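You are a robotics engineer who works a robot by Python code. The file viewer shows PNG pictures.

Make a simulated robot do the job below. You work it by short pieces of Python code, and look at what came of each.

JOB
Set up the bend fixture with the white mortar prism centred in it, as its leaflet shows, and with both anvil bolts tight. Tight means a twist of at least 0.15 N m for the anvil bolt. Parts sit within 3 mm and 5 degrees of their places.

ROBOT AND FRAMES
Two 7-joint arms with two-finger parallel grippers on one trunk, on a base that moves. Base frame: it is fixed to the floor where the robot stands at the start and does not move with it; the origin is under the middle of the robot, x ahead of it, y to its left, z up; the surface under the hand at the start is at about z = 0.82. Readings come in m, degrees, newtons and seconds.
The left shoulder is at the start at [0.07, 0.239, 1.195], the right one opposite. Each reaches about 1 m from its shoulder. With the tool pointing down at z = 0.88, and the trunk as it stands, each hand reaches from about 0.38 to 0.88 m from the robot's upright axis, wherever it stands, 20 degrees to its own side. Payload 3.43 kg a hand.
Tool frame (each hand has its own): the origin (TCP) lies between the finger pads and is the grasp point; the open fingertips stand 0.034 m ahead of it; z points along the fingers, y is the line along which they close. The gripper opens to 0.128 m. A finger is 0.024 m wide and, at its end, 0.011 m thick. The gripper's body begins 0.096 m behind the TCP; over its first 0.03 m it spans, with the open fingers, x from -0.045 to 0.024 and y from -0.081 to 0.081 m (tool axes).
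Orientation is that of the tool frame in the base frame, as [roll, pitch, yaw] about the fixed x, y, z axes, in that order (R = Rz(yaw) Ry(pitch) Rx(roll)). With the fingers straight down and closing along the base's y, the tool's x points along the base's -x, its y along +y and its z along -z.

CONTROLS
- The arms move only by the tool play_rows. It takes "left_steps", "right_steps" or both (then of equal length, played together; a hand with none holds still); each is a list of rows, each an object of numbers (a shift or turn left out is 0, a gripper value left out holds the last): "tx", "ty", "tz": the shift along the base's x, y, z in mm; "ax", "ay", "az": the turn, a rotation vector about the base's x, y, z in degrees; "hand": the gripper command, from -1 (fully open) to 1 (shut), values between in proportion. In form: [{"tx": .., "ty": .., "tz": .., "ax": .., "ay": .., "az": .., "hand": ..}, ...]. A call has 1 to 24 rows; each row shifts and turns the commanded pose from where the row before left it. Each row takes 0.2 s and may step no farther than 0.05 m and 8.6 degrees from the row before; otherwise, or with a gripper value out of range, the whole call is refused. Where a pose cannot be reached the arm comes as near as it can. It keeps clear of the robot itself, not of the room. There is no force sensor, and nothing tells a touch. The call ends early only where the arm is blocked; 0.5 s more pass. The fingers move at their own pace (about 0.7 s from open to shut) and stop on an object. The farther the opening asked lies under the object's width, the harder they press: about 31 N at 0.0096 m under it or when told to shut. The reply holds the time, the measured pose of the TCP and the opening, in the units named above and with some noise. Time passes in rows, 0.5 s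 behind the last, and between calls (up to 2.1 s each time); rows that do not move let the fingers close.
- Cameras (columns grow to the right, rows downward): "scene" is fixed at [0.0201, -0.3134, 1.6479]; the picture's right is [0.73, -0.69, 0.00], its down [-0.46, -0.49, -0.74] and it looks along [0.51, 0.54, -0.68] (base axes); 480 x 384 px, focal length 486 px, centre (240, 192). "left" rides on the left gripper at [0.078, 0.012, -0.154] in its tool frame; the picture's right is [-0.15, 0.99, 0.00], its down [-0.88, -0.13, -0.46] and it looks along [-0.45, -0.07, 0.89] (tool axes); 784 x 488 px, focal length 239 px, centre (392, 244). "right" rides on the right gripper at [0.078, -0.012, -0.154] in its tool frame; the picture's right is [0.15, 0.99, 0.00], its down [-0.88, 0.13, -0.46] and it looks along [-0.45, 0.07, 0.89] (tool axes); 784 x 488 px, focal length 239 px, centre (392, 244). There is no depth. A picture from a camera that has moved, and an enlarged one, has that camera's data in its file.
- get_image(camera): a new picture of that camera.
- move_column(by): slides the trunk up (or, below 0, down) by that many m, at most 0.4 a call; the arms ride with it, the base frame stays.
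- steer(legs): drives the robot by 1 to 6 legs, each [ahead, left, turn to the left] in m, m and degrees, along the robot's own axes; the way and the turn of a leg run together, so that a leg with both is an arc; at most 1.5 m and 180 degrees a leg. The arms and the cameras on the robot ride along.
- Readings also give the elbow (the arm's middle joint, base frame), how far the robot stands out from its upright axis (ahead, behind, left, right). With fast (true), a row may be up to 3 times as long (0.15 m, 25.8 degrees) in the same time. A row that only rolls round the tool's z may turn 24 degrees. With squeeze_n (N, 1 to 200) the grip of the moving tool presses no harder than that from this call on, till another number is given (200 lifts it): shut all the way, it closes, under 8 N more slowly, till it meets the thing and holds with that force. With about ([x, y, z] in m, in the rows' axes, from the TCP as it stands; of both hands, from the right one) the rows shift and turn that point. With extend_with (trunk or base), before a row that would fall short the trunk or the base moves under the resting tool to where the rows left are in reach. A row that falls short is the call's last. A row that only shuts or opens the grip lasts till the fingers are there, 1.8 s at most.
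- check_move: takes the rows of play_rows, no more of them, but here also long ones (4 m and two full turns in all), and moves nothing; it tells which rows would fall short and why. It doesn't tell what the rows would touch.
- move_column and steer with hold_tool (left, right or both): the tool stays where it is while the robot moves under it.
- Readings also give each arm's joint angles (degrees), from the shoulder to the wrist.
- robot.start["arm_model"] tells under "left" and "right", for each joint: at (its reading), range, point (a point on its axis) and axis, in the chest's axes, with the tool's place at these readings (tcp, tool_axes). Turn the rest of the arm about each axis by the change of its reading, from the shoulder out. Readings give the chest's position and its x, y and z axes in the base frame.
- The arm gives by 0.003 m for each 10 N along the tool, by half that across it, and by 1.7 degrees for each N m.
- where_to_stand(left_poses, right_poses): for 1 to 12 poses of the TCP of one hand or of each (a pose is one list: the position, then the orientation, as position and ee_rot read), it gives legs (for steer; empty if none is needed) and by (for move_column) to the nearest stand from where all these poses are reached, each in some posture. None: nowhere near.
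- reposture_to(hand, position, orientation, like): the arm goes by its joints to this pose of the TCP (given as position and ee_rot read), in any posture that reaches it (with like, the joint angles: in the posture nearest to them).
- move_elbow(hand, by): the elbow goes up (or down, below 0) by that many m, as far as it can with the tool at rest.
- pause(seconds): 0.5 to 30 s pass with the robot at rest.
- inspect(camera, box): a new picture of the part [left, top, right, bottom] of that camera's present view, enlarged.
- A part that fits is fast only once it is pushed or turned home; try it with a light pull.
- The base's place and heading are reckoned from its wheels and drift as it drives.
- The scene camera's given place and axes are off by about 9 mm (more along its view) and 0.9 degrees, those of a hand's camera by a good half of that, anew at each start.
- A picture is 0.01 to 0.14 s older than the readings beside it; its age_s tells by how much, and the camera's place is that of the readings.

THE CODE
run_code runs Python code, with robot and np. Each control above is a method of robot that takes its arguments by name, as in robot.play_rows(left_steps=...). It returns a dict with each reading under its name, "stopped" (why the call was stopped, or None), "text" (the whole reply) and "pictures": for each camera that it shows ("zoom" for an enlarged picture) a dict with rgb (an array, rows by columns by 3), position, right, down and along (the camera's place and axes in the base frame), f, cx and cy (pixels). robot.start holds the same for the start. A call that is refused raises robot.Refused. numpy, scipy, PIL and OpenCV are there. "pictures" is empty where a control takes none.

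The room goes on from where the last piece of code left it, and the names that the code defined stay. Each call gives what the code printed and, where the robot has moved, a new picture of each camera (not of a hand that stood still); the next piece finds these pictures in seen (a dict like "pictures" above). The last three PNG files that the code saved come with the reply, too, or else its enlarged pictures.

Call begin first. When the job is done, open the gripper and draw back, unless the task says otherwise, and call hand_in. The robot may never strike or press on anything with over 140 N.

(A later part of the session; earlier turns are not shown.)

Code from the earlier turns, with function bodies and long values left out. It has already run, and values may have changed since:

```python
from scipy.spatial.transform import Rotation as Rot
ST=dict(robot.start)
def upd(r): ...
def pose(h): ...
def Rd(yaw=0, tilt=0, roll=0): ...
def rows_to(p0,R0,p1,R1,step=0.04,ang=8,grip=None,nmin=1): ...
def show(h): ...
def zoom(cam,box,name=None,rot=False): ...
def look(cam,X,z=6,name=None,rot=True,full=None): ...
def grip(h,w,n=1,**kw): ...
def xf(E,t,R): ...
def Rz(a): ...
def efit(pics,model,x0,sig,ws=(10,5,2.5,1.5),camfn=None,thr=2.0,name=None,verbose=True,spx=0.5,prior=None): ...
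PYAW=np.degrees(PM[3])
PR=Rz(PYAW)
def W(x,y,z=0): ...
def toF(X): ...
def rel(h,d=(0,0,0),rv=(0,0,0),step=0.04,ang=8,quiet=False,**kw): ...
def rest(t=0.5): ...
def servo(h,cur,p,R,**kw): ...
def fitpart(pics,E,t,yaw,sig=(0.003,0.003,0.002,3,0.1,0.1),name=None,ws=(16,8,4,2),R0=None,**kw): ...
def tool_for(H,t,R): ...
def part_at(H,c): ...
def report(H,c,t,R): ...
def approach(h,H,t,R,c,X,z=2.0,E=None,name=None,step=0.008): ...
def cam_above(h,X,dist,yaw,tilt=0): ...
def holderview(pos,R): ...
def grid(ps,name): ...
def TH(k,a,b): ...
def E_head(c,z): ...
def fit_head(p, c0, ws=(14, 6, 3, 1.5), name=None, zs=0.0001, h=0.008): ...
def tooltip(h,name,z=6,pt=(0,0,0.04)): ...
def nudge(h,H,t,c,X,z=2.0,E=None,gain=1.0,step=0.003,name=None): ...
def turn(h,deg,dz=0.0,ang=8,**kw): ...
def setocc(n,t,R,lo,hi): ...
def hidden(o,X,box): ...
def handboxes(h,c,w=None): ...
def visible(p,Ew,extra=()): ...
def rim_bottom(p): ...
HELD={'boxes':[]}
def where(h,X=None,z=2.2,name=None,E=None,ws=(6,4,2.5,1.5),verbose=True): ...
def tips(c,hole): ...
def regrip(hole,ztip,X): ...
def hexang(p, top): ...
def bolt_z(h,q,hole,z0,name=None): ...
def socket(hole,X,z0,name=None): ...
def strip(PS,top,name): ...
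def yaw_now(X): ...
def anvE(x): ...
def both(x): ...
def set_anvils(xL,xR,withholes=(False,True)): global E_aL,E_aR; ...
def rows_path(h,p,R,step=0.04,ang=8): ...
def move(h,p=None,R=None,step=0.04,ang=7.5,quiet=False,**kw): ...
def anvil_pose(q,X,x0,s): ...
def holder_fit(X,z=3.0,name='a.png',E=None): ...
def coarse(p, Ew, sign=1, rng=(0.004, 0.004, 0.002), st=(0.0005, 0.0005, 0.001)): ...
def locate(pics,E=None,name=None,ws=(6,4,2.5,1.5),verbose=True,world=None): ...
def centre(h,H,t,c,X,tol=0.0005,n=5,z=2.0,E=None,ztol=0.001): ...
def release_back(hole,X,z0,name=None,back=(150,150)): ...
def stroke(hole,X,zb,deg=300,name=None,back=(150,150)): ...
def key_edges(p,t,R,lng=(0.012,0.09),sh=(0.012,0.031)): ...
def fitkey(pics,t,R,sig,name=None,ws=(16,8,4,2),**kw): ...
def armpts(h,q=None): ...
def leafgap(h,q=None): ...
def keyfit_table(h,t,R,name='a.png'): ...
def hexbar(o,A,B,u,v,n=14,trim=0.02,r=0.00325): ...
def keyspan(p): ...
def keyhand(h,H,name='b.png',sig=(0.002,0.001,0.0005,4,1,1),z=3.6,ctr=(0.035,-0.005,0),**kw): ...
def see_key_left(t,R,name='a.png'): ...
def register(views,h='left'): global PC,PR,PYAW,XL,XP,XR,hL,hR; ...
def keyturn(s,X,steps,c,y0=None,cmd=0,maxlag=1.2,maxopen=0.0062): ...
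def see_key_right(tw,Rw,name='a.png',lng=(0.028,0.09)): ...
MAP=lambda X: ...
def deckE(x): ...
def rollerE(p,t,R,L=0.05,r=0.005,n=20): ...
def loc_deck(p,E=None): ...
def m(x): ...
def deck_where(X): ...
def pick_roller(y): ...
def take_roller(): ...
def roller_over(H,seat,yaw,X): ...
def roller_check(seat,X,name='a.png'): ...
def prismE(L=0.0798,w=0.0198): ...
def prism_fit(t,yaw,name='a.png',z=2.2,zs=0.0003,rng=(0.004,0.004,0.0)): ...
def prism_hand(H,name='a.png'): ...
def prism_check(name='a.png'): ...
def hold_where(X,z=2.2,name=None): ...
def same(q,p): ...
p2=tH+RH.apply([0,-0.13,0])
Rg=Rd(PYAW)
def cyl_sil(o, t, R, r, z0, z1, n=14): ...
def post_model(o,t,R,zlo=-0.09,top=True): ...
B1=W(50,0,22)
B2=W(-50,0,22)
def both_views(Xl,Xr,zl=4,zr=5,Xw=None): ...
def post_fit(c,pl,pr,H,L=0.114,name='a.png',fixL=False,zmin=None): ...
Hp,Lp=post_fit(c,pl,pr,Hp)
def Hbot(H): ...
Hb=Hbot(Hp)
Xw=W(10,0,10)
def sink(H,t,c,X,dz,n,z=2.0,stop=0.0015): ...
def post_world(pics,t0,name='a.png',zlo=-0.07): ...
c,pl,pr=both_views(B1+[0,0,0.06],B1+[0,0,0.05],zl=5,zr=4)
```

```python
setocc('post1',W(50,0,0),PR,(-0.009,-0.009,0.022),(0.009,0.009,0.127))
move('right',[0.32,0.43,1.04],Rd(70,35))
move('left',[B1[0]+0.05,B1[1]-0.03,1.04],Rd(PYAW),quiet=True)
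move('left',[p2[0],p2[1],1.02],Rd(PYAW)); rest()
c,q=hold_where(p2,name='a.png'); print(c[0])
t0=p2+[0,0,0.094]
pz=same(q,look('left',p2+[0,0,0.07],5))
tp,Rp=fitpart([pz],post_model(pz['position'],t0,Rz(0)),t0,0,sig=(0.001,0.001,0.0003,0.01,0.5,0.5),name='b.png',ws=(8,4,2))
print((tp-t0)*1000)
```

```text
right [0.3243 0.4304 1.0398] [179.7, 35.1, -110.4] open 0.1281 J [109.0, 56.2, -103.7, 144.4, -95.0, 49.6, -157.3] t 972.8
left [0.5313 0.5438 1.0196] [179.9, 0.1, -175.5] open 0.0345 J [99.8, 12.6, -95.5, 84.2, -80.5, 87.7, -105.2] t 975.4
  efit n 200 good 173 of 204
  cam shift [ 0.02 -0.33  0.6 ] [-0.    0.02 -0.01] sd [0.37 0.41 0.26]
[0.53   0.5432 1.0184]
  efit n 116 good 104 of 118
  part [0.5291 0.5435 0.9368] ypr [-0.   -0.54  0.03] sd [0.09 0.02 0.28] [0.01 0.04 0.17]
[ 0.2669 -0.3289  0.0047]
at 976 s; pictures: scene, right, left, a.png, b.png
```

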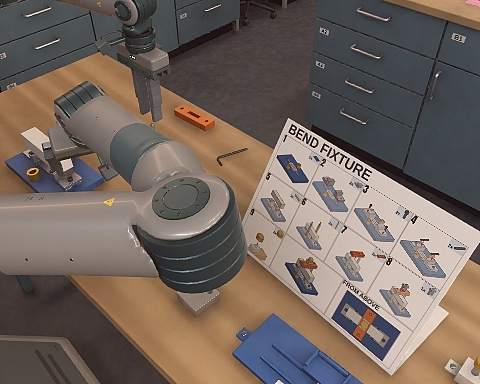

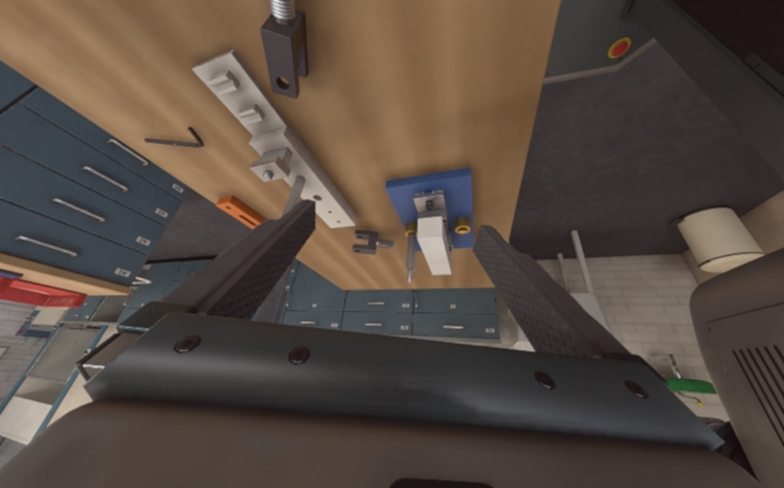

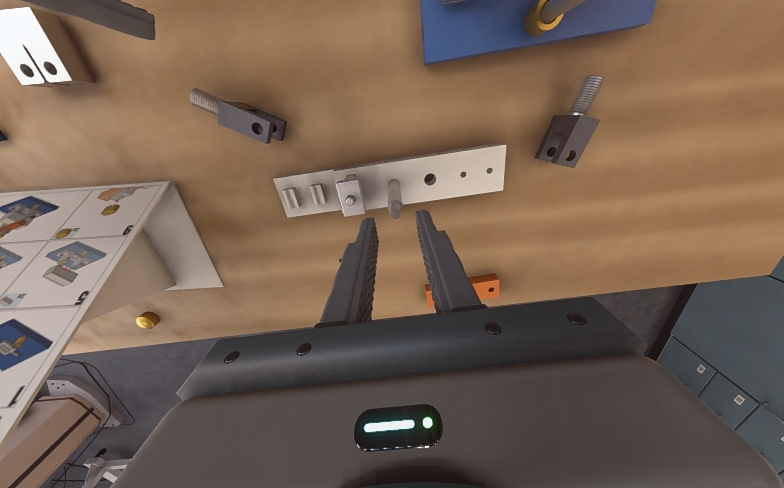

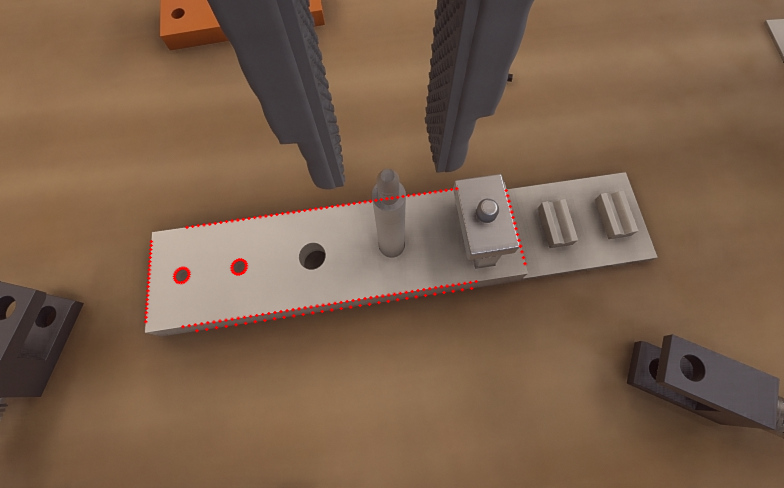

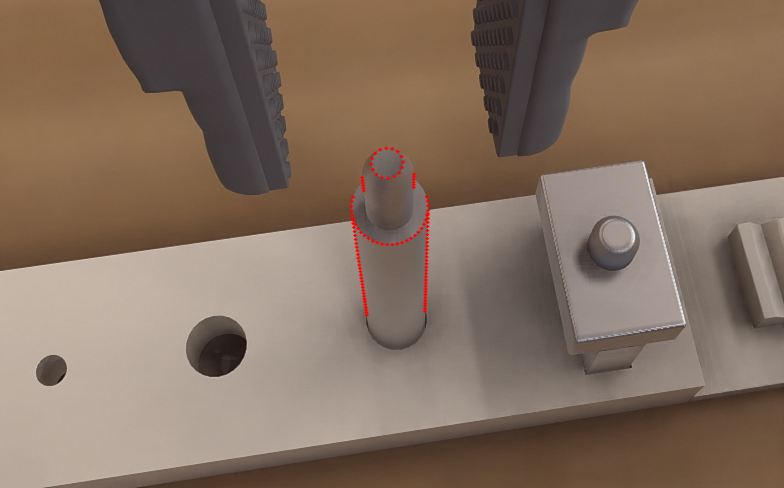

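```python
tgt=np.array([tp[0],tp[1],0.8427+0.094-0.035+0.034])
servo('left',c,tgt+[0,0,0.03],Rg,step=0.02,quiet=True); rest()
c,q=hold_where(p2); print((c[0]-tgt)*1000)
servo('left',c,tgt,Rg,step=0.01,quiet=True); rest()
c,q=hold_where(p2); print((c[0]-tgt)*1000)
for k in range(3):
    d=tgt-c[0]; d[2]=0
    if np.linalg.norm(d)<0.0006: break
    rel('left',d,quiet=True); rest(); c,q=hold_where(p2); print((c[0]-tgt)*1000)
print(grip('left',0.022,2)); print(grip('left',0.0,3,squeeze_n=10)); print(grip('left',0.0,2,squeeze_n=200))
c,q=hold_where(p2,name='a.png'); print(np.round(c[1].inv().apply(tp-c[0])*1000,2))
pp=look('left',p2+[0,0,0.06],4,'b.png')
```

```text
efit n 189 good 157 of 191
  cam shift [ 0.02  0.49 -0.49] [ 0.02  0.02 -0.01] sd [0.31 0.37 0.2 ]
[-0.2305 -0.1291 29.6529]
  efit n 175 good 144 of 190
  cam shift [-0.58  0.75 -0.65] [0.01 0.03 0.07] sd [0.28 0.35 0.24]
[0.3155 1.0158 0.5653]
  efit n 175 good 140 of 190
  cam shift [-0.64 -0.02 -1.04] [ 0.    0.03 -0.01] sd [0.28 0.35 0.22]
[ 0.3094 -0.0902  1.5056]
0.0222
0.0156
0.0152
  efit n 177 good 146 of 191
  cam shift [-0.93 -0.75 -0.28] [-0.02  0.03  0.01] sd [0.28 0.34 0.22]
[0.09 0.34 0.27]
at 984 s; pictures: scene, left, a.png, b.png
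```

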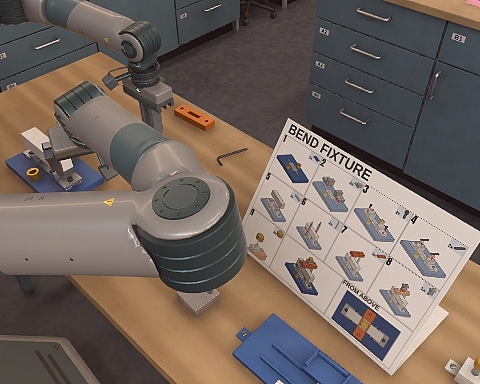

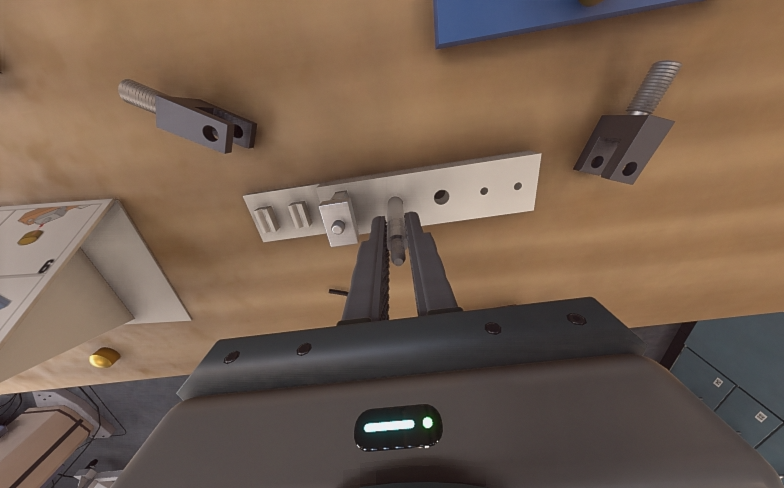

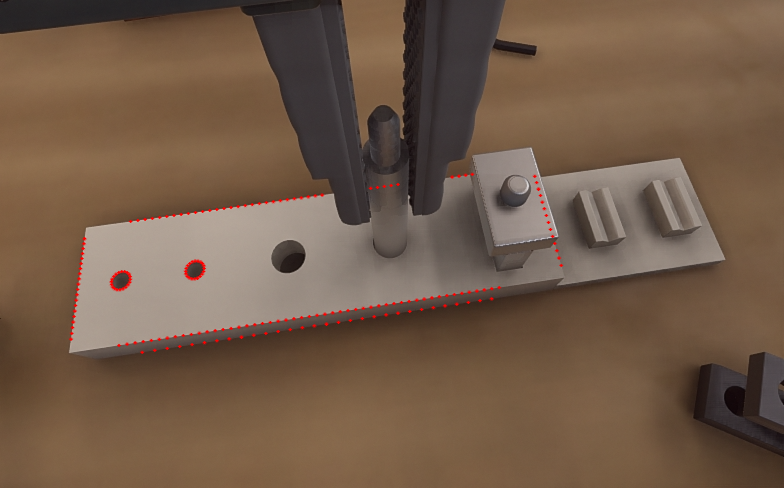

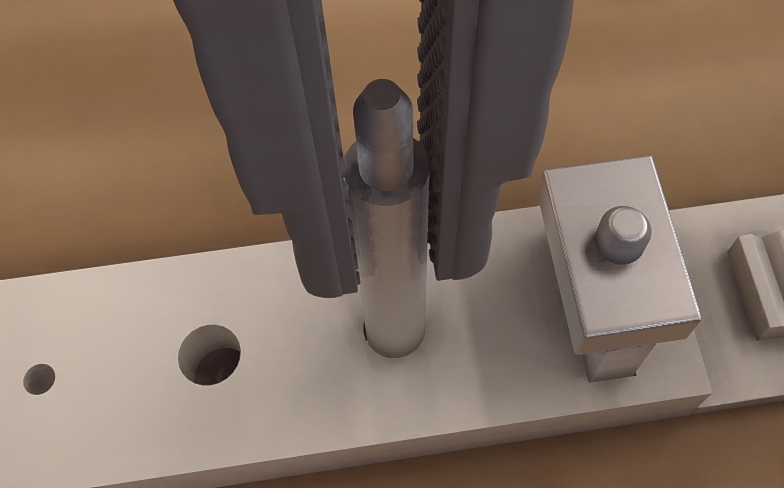

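```python
rel('left',[0,0,0.03],step=0.004,quiet=True); rel('left',[0,0,0.14],step=0.025); 
move('left',[0.45,0.66,1.11],Rd(PYAW)); rest()
print([j['range'] for j in robot.start['arm_model']['left']['joints']] if isinstance(robot.start['arm_model']['left'],dict) and 'joints' in robot.start['arm_model']['left'] else robot.start['arm_model']['left'])
```

```text
left [0.5308 0.5435 1.1066] [179.8, 0.1, -175.5] open 0.0152 J [105.6, 11.9, -91.2, 80.5, -75.7, 94.5, -107.1] t 987.5
left [0.4504 0.6626 1.1104] [-179.9, 0.0, -176.0] open 0.0152 J [108.6, 30.6, -91.1, 105.4, -72.5, 93.6, -101.3] t 988.9
{'at': [26.06, 110.18, -16.73, 125.23, 110.74, -88.02, 27.44], 'range': [[-66.0, 170.0], [-23.0, 147.0], [-147.0, 147.0], [2.0, 144.0], [-164.0, 164.0], [-115.0, 115.0], [-172.0, 172.0]], 'point': [[0.0665, 0.161, 0.0009], [0.0665, 0.2371, 0.001], [0.0469, 0.3577, 0.041], [0.0332, 0.6422, 0.1403], [0.1431, 0.6195, 0.1486], [0.3462, 0.5142, 0.1413], [0.3464, 0.5143, 0.0863]], 'axis': [[0.0, -1.0, -0.0019], [0.8971, -0.0009, 0.4418], [0.1524, -0.938, -0.3113], [0.1389, 0.3322, -0.9329], [-0.8872, 0.4602, 0.0317], [-0.4606, -0.8876, -0.005], [-0.0049, -0.0031, 1.0]], 'slides': [False, False, False, False, False, False, False], 'tcp': [0.3473, 0.5149, -0.0947], 'tool_axes': [[-1.0, -0.0002, -0.0049], [-0.0002, 1.0, 0.0031], [0.0049, 0.0031, -1.0]]}
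at 989 s; pictures: scene, left
```

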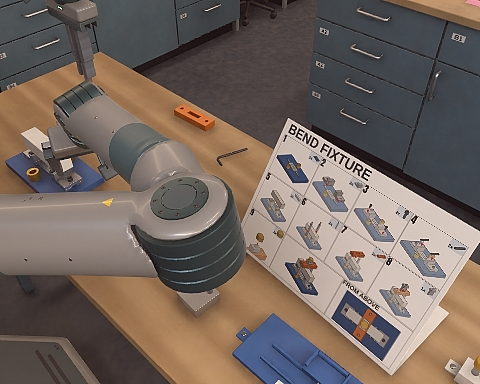

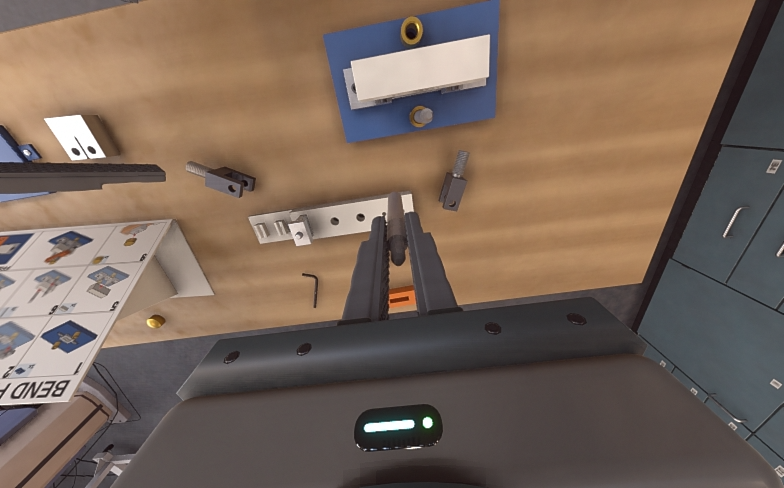

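```python
p0,R0=pose('left')
rows=rows_to(p0,R0,np.array([B2[0],B2[1],1.11]),Rd(PYAW),0.05,8)+rows_to(np.array([B2[0],B2[1],1.11]),Rd(PYAW),np.array([B2[0],B2[1],0.935]),Rd(PYAW),0.03,8)
print(robot.check_move(left_steps=rows)['text'])
```

```text
every row is in reach
at 989 s; pictures: scene
```

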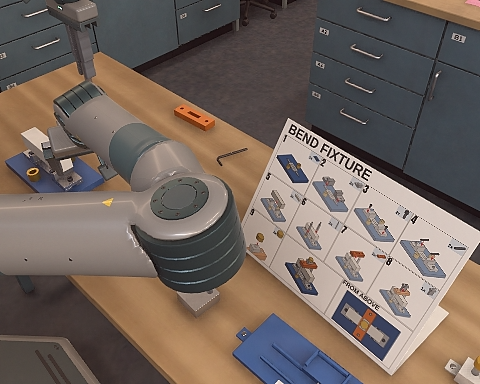

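```python
Hp=(np.array([0.0,0.00016,0.0003]),Rd(0).inv()); Hb=Hbot(Hp)
HELD['boxes']=[(Hp[0],Hp[1],(-0.009,-0.009,-0.116),(0.009,0.009,0.027))]
move('left',[B2[0],B2[1],1.11],Rd(PYAW)); rest()
Xw=W(-20,0,10)
c,q=where('left',Xw,2.2); print(toF(c[0]))
servo('left',c,[B2[0],B2[1],1.02],Rd(PYAW),step=0.025); rest()
c,q=where('left',Xw,2.0); print(toF(c[0]))
servo('left',c,[B2[0],B2[1],B2[2]+0.114+0.015],Rd(PYAW),step=0.01); rest()
c,pl,pr=both_views(B2+[0,0,0.08],B2+[0,0,0.05],Xw=Xw)
Hp,_L=post_fit(c,pl,pr,Hp,fixL=True)
```

```text
left [0.2641 0.6989 1.1106] [-179.9, -0.1, -175.5] open 0.0152 J [114.1, 39.8, -86.3, 137.9, -63.5, 88.9, -77.7] t 991.0
  efit n 212 good 211 of 212
  cam shift [ 0.97 -0.15  0.13] [-0.01 -0.01  0.  ] sd [0.42 0.44 0.29]
[-52.7193  -0.9533 271.7437]
left [0.268  0.6996 1.0202] [-179.9, 0.0, -175.5] open 0.0152 J [105.2, 39.5, -93.7, 142.5, -78.2, 84.3, -74.1] t 993.6
  efit n 193 good 190 of 193
  cam shift [ 0.45 -0.75  0.54] [-0.03  0.03  0.01] sd [0.34 0.35 0.23]
[-49.4729  -0.2559 182.0495]
left [0.2674 0.7002 0.9875] [180.0, 0.2, -176.0] open 0.0152 J [101.1, 39.1, -96.1, 143.9, -84.7, 83.8, -72.6] t 995.4
  efit n 204 good 144 of 210
  shoulder [-51.73   0.11 147.99] bottom [-51.39   0.06  33.99] lean [-0.17  0.02] L 114.0 sd [0.06 0.03 0.11 0.03 0.04 0.  ]
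  H [0.73 0.16 0.69] [-0.12  0.02]
at 996 s; pictures: scene, left, r.png, a.png
```

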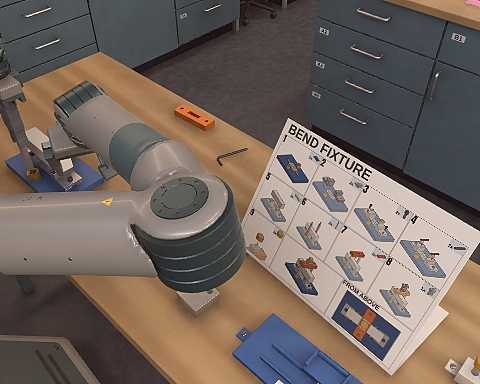

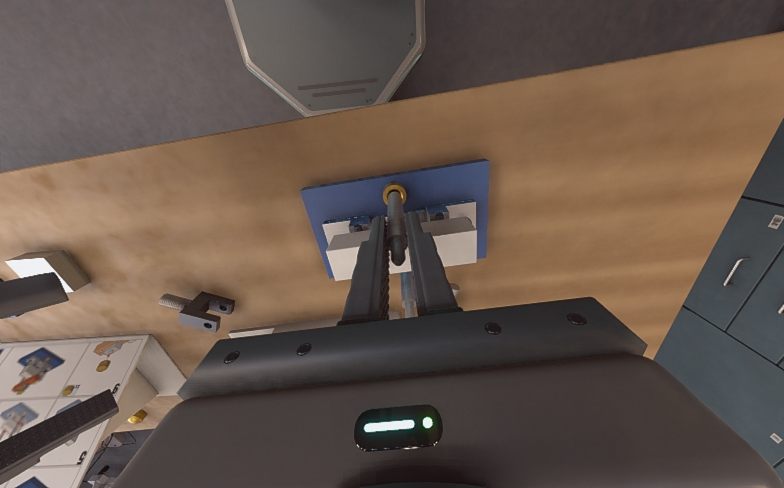

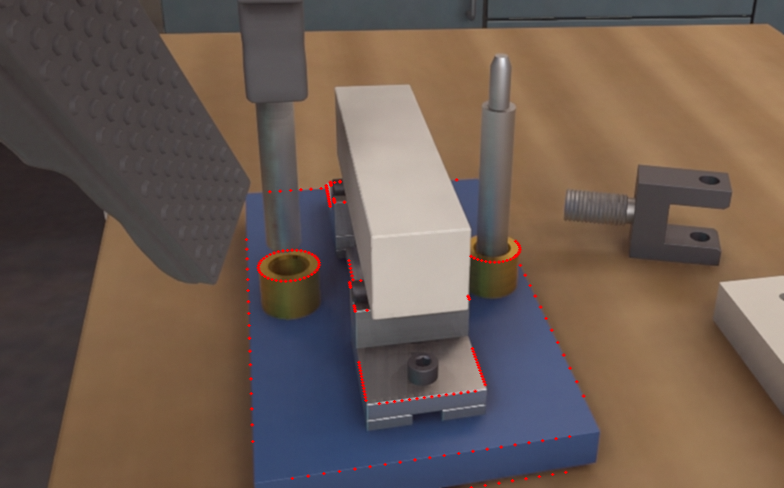

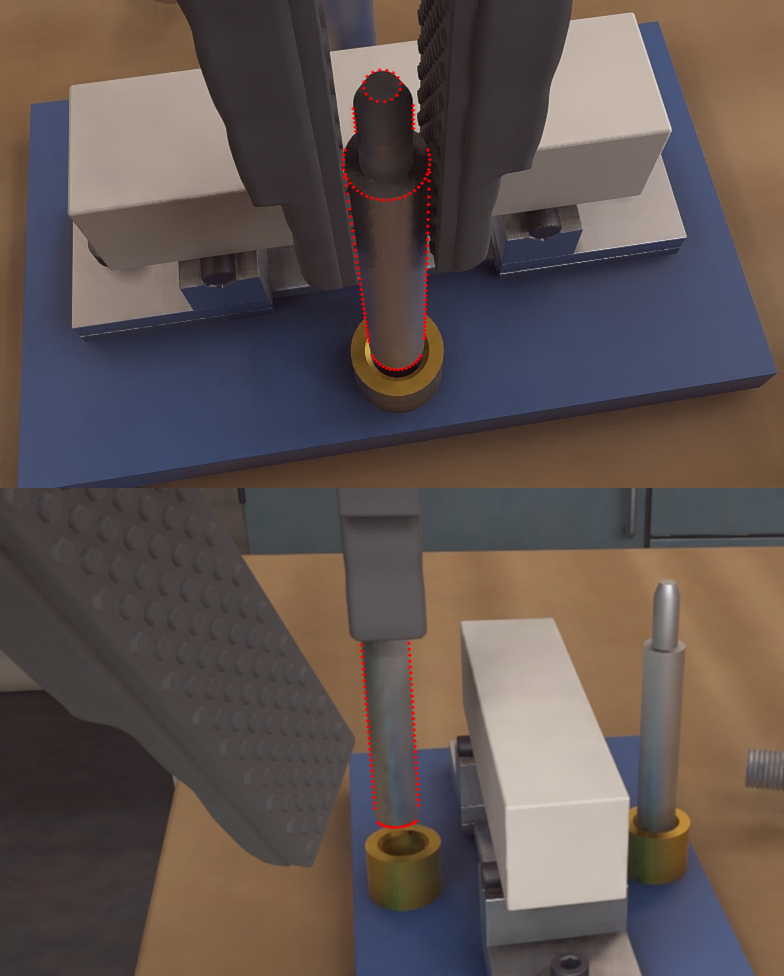

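```python
Hb=Hbot(Hp)
rel('left',[0,0,0.02],step=0.01); 
r=robot.move_column(by=0.10,hold_tool='both'); upd(r); print(r['text'][:1500]); rest()
c,q=where('left',Xw,2.0); report(Hb,c,B2,Rz(PYAW))
```

```text
left [0.2667 0.6989 1.0083] [180.0, 0.2, -176.0] open 0.0152 J [103.6, 39.2, -95.0, 143.3, -81.2, 83.9, -73.3] t 996.7
t: 997.2
left_position: [0.2665, 0.6992, 1.0084]
left_ee_rot: [180.0, 0.2, -176.0]
left_opening: 0.0152
left_joint angles: [103.7, 39.2, -94.9, 143.4, -81.2, 83.9, -73.3]
left_elbow: [0.3021, 1.0358, 1.2775]
right_position: [0.3243, 0.4298, 1.0408]
right_ee_rot: [179.7, 35.1, -110.4]
right_opening: 0.1281
right_joint angles: [108.7, 56.2, -103.9, 144.3, -95.3, 49.5, -157.5]
right_elbow: [0.2249, -0.0289, 1.2715]
right hand out of reach, approached as far as the arm can: row 1
trunk travel left (down, up): [-0.675, 0.265]
robot x, y, heading: [-0.1052, 0.5408, 0.6]
stands out: [0.509, 0.299, 0.556, 0.653]
chest position: [-0.1012, 0.5451, 1.1974]
chest axes: [[0.9999, 0.0101, -0.0035], [-0.0101, 0.9999, 0.0004], [0.0035, -0.0003, 1.0]]
  efit n 186 good 171 of 186
  cam shift [ 0.37  0.59 -0.41] [0.01 0.03 0.02] sd [0.33 0.34 0.23]
  off (fixture mm) [-0.8  -0.28 32.51] rot [-0.   -0.16 -0.24]
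at 998 s; pictures: scene, left, 2214_zoom.png
```

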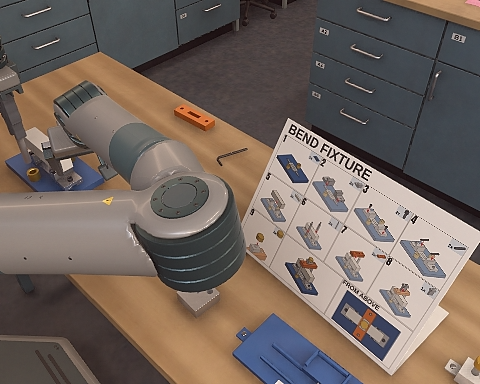

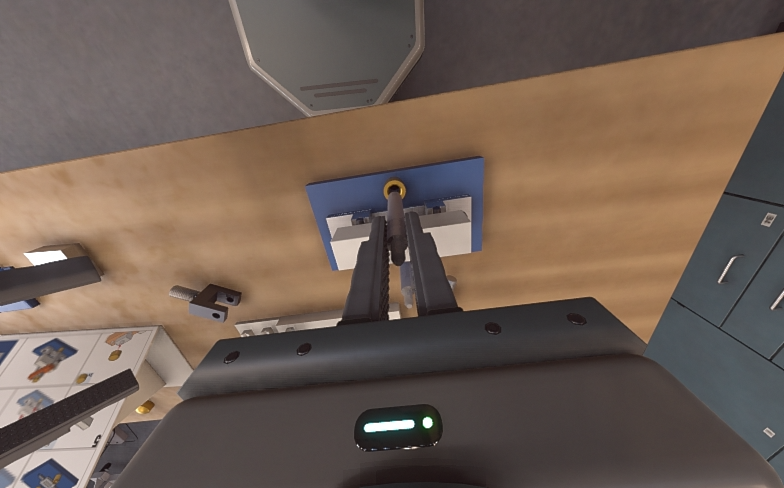

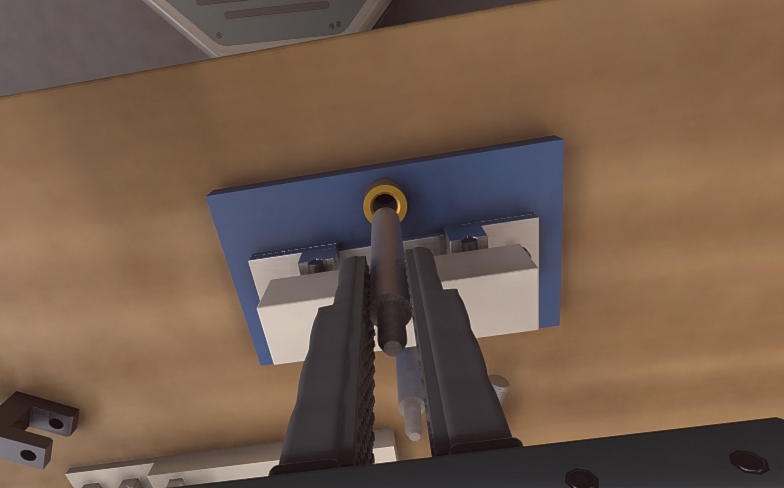

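```python
r=robot.move_column(by=0.12); upd(r); rest(); print(pose('left')[0],pose('right')[0],ST['chest_position'] if 'chest_position' in ST else [k for k in ST])
move('right',[0.335,0.45,1.16],Rd(70,35),quiet=True)
move('right',[0.335,0.45,1.045],Rd(70,35))
c,q=where('left',Xw,2.2); report(Hb,c,B2,Rz(PYAW))
c,q=approach('left',Hb,B2+[0,0,0.035],Rz(PYAW),c,Xw,step=0.025); report(Hb,c,B2,Rz(PYAW))
c,q=approach('left',Hb,B2+[0,0,0.008],Rz(PYAW),c,Xw,step=0.008); report(Hb,c,B2,Rz(PYAW)); show('left')
c,pl,pr=both_views(B2+[0,0,0.08],B2+[0,0,0.05],Xw=Xw)
_H,_L=post_fit(c,pl,pr,Hp,fixL=True)
```

```text
[0.2679 0.6983 1.1281] [0.3246 0.4301 1.1587] ['stopped', 'text', 't', 'left_position', 'left_ee_rot', 'left_opening', 'left_joint angles', 'left_elbow', 'right_position', 'right_ee_rot', 'right_opening', 'right_joint angles', 'right_elbow', 'trunk travel left (down, up)', 'robot x, y, heading', 'stands out', 'chest position', 'chest axes', 'pictures', 'arm_model', "right joints allow a turn about the tool's z of", 'right hand out of reach, approached as far as the arm can', "left joints allow a turn about the tool's z of", 'left hand out of reach, approached as far as the arm can', 'stopped in row 1 (left hand)']
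right [0.333  0.4511 1.0427] [-179.8, 35.0, -110.0] open 0.1281 J [93.7, 50.9, -110.0, 141.8, -120.2, 46.2, -148.8] t 1002.3
  efit n 222 good 221 of 222
  cam shift [ 0.12  0.09 -0.26] [-0.01  0.02  0.  ] sd [0.44 0.46 0.3 ]
  off (fixture mm) [ -0.31  -0.66 152.81] rot [-0.01 -0.2  -0.26]
  efit n 195 good 188 of 197
  cam shift [ 0.29 -1.05 -1.3 ] [-0.03  0.04 -0.04] sd [0.33 0.34 0.23]
  asked [   0.71    0.65 -117.81] got [   1.32    0.39 -117.83]
  off (fixture mm) [ 0.75 -0.23 34.98] rot [ 0.01 -0.07  0.26]
  efit n 181 good 174 of 181
  cam shift [ 0.32 -0.41  0.2 ] [-0.03  0.03 -0.02] sd [0.31 0.31 0.21]
  asked [ -0.61   0.25 -26.98] got [ -0.65   1.42 -26.96]
  off (fixture mm) [-0.14  1.25  8.03] rot [ 0.03  0.05 -0.26]
left [0.2678 0.7004 0.9835] [179.9, 0.1, -176.0] open 0.0152 J [87.2, 38.2, -106.7, 141.5, -106.3, 80.5, -71.5] t 1006.3
  efit n 202 good 138 of 210
  shoulder [-50.05   1.21 144.1 ] bottom [-50.14   1.29  30.1 ] lean [ 0.04 -0.04] L 114.0 sd [0.07 0.03 0.12 0.03 0.05 0.  ]
  H [0.76 0.17 0.58] [-0.11  0.01]
at 1006 s; pictures: scene, right, left, r.png, a.png
```

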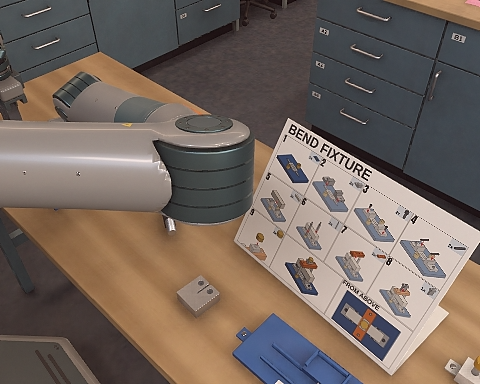

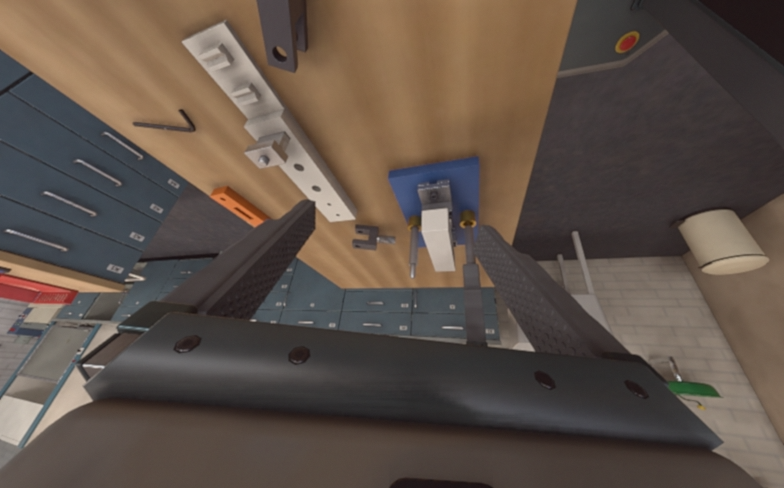

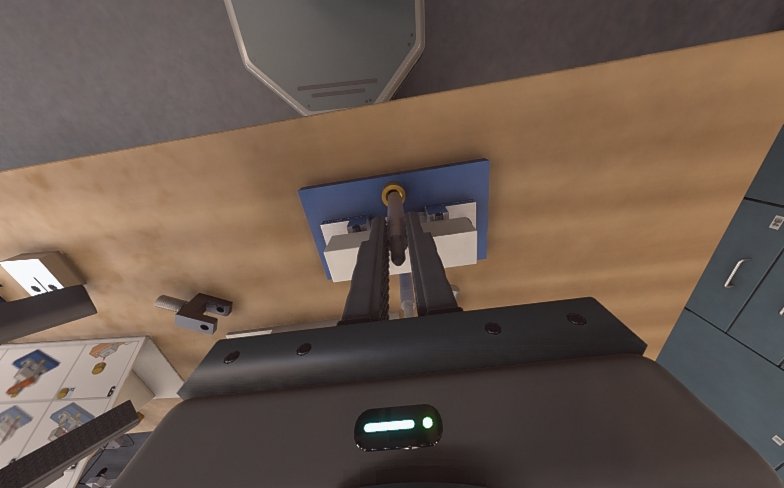

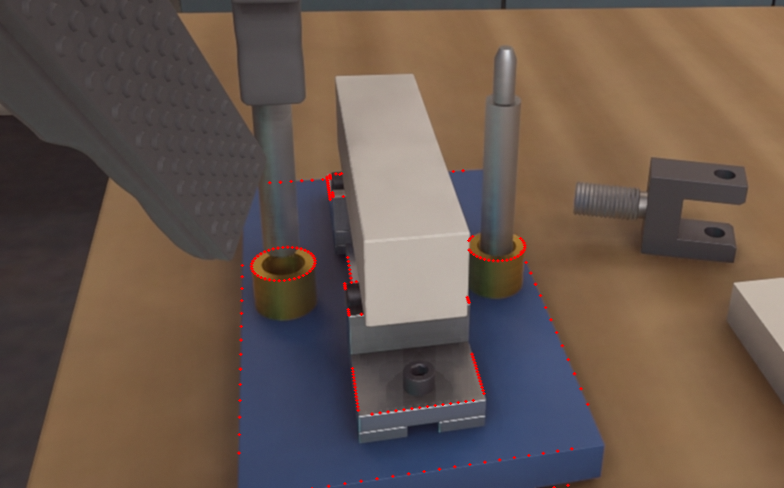

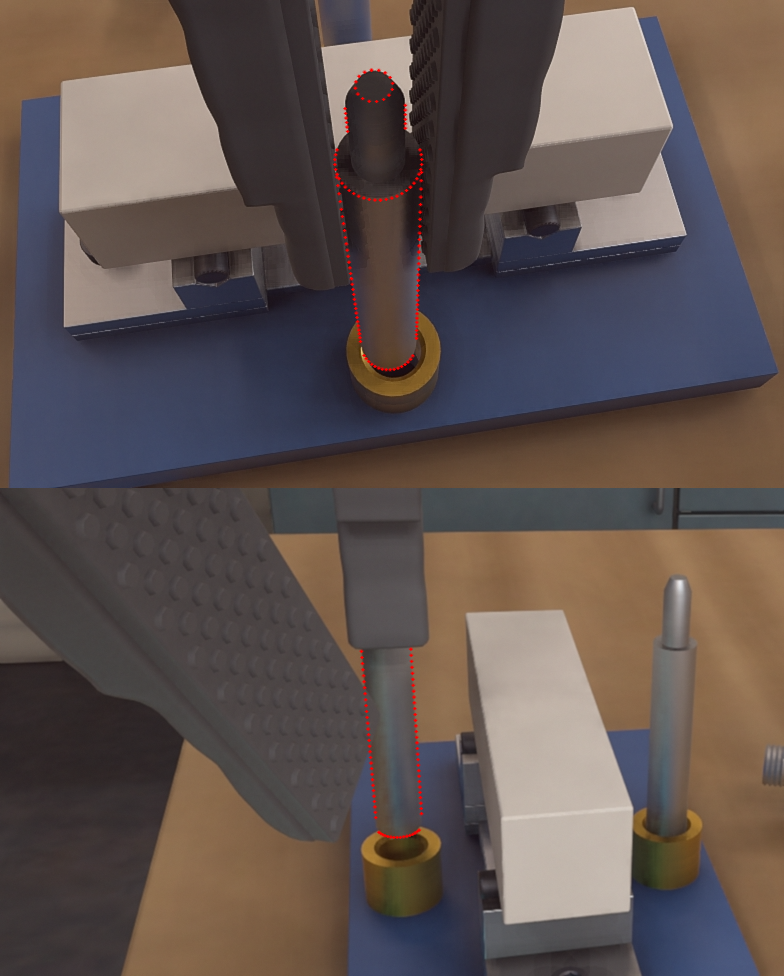

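```python
c=centre('left',Hb,B2+[0,0,0.002],c,Xw,tol=0.0005); report(Hb,c,B2,Rz(PYAW))
c=sink(Hb,B2,c,Xw,0.003,5,stop=0.002)
c,pl,pr=both_views(B2+[0,0,0.07],B2+[0,0,0.04],Xw=Xw)
_H,_L=post_fit(c,pl,pr,Hp,fixL=True,zmin=-0.09)
```

```text
now [-1.14  0.68  1.1 ]
  now [-0.27  0.18 -0.68]
  off (fixture mm) [-0.27  0.18  1.32] rot [ 0.08  0.08 -0.28]
  at [-0.31  0.06 -1.99] went 3.32 lean [0.02 0.02]
  at [-0.16 -0.16 -4.18] went 2.18 lean [-0.04 -0.06]
  at [-0.15 -0.3  -7.73] went 3.55 lean [-0.11 -0.08]
  at [ -0.17  -0.23 -10.86] went 3.13 lean [-0.03 -0.06]
  at [ -0.17  -0.28 -13.21] went 2.35 lean [-0.11 -0.14]
  efit n 166 good 119 of 178
  shoulder [-50.09  -0.6  122.93] bottom [-50.2   -0.21   8.93] lean [ 0.06 -0.2 ] L 114.0 sd [0.18 0.03 0.39 0.03 0.14 0.  ]
  H [0.41 0.11 0.57] [-0.29 -0.04]
at 1014 s; pictures: scene, left, r.png, a.png
```

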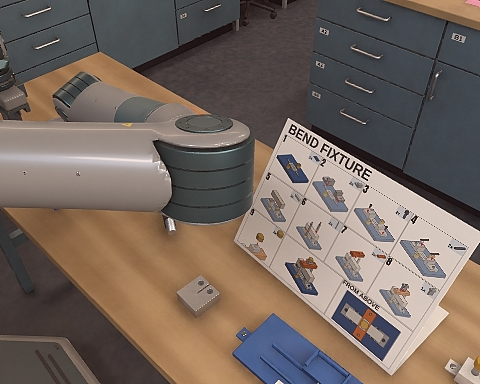

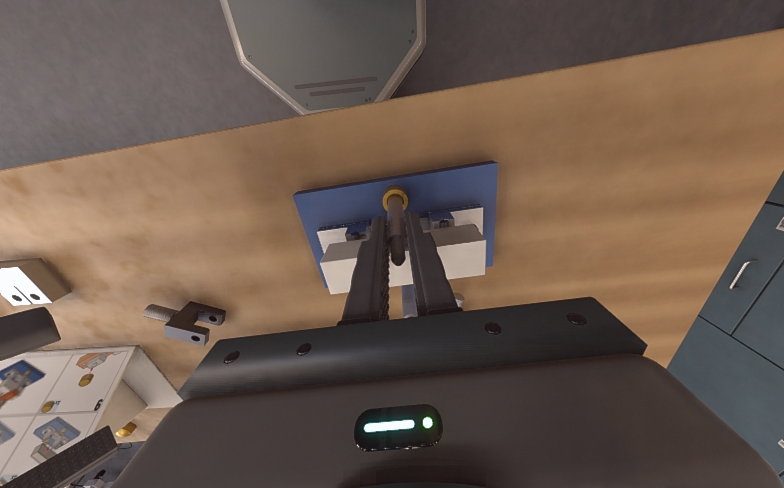

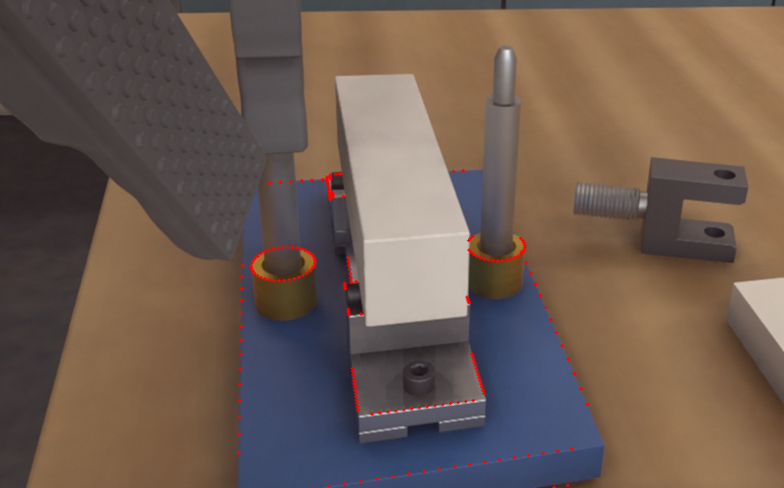

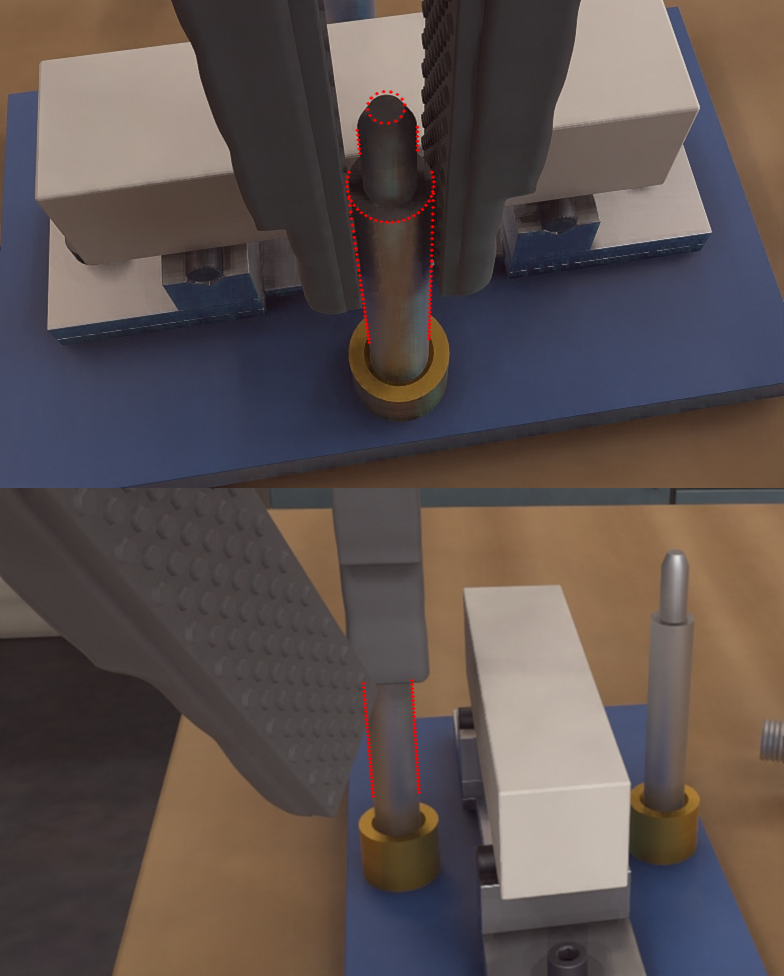

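```python
c=sink(Hb,B2,c,Xw,0.004,5,stop=0.002)
c=sink(Hb,B2,c,Xw,0.002,3,stop=0.0013)
```

```text
at [ -0.15  -0.26 -17.48] went 4.29 lean [-0.12 -0.11]
  at [ -0.17  -0.32 -20.83] went 3.36 lean [-0.14 -0.15]
  at [ -0.18  -0.23 -26.17] went 5.33 lean [-0.09 -0.11]
  at [ -0.07   0.09 -30.48] went 4.32 lean [0.05 0.02]
  at [ -0.3   -0.24 -34.14] went 3.65 lean [ 0.05 -0.04]
  at [ -0.29  -0.25 -35.74] went 1.61 lean [-0.01 -0.12]
  at [ -0.29  -0.24 -35.79] went 0.05 lean [-0.02 -0.13]
  short
at 1022 s; pictures: scene, left, 2295_zoom.png, 2299_zoom.png, 2303_zoom.png
```

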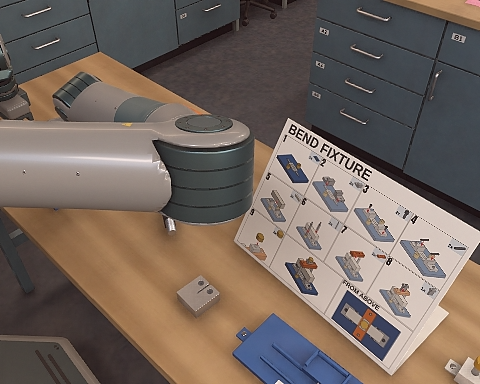

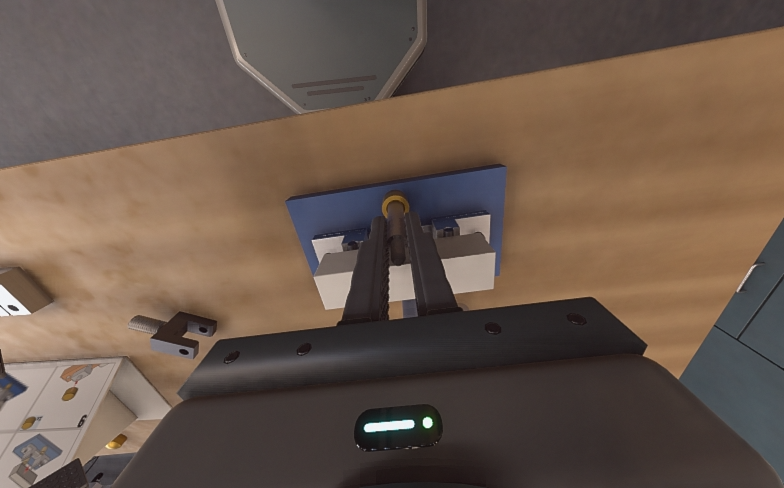

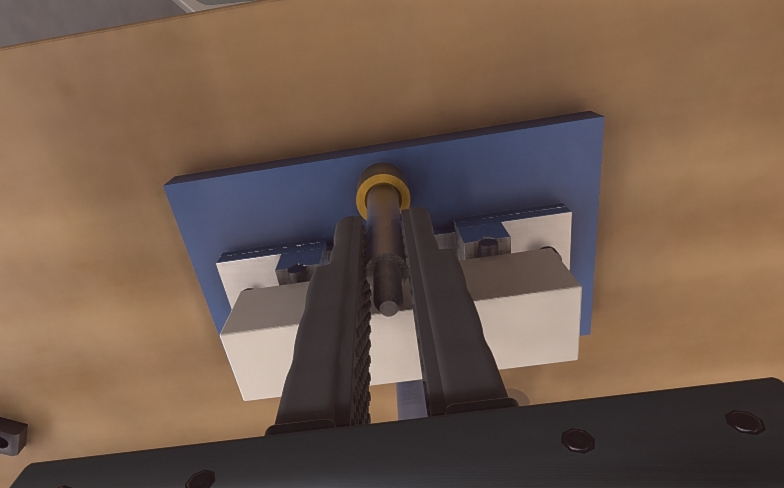

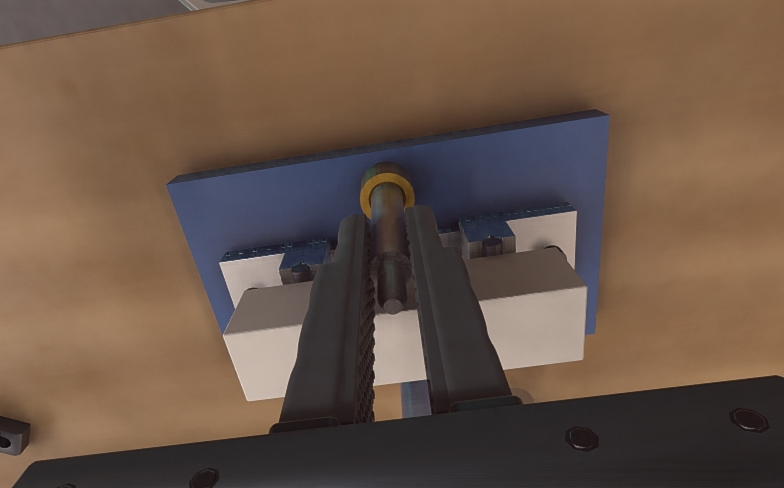

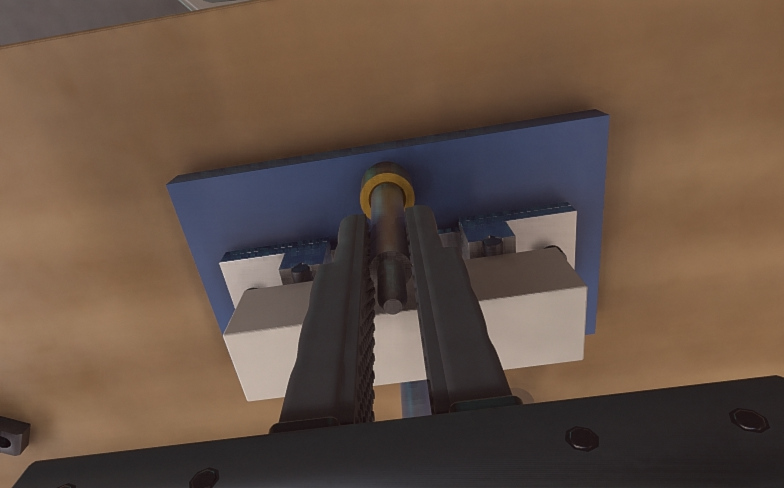

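```python
rel('left',[0,0,0.0015],quiet=True); rest()
print(grip('left',0.022,2)); print(grip('left',0.034,2))
rel('left',[0,0,0.03],step=0.008,quiet=True); rel('left',[0,0,0.07],step=0.02); rest()
HELD['boxes']=[]
setocc('post2',W(-50,0,0),PR,(-0.009,-0.009,0.022),(0.009,0.009,0.127))
c,pl,pr=both_views(B2+[0,0,0.06],B2+[0,0,0.05],zl=5,zr=4,Xw=Xw)
S2=post_world([pl,pr],W(-50,0,100))
```

```text
0.0224
0.034
left [0.2676 0.6984 1.0404] [179.7, 0.2, -176.0] open 0.034 J [94.3, 38.1, -102.3, 143.5, -96.0, 81.8, -71.1] t 1027.4
  efit n 230 good 193 of 236
  shoulder [-50.15  -0.17 100.25] lean [-0.09 -0.03] sd [0.03 0.02 0.08 0.04 0.06]
at 1028 s; pictures: scene, left, r.png, a.png
```

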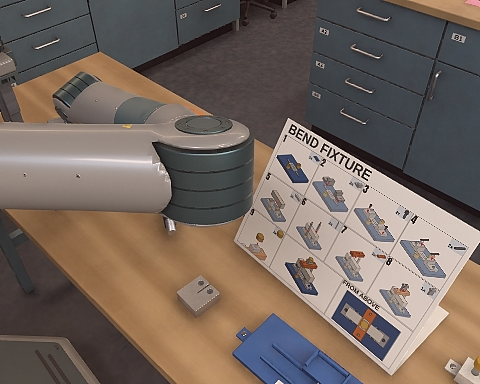

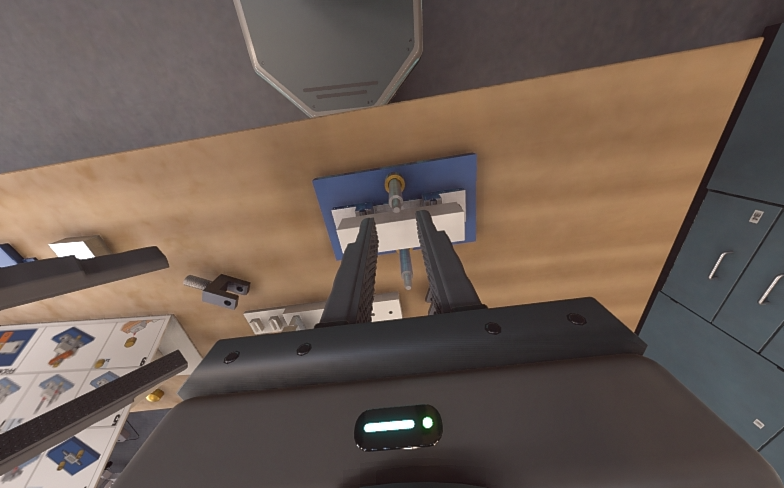

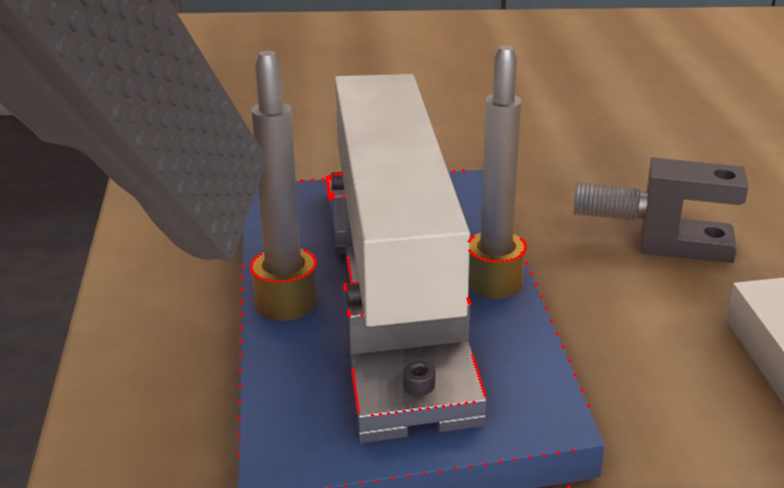

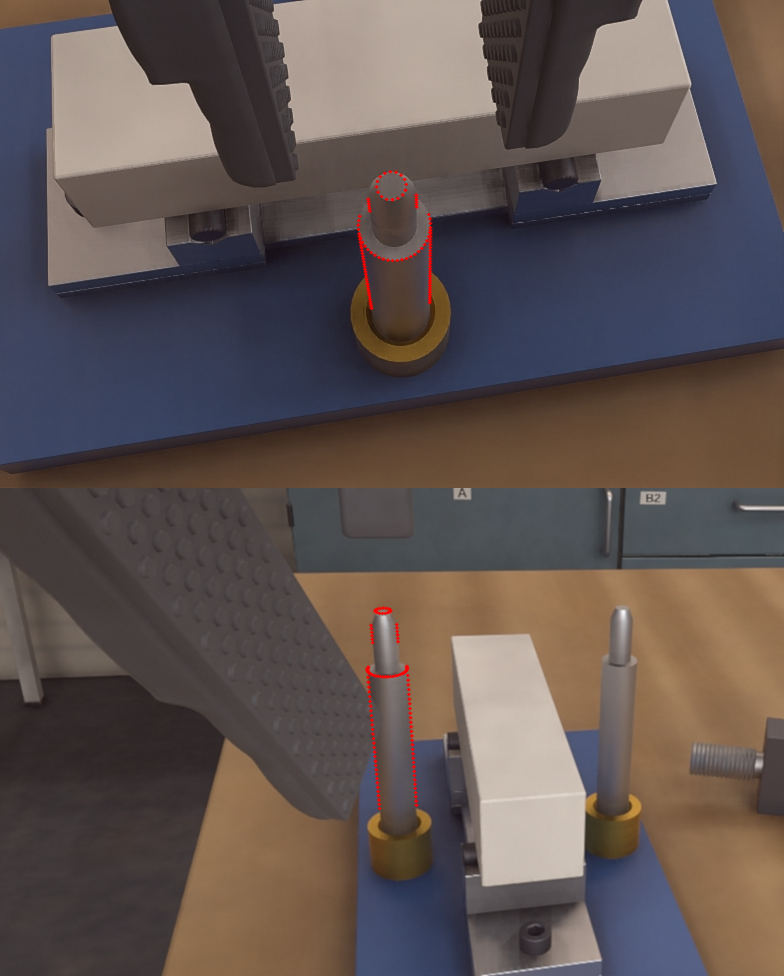

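```python
zoom('scene',[325,235,385,290],'a.png'); zoom('scene',[365,260,445,375],'b.png'); zoom('scene',[325,280,410,370],'c.png')
```

```text
at 1028 s; pictures: a.png, b.png, c.png
```

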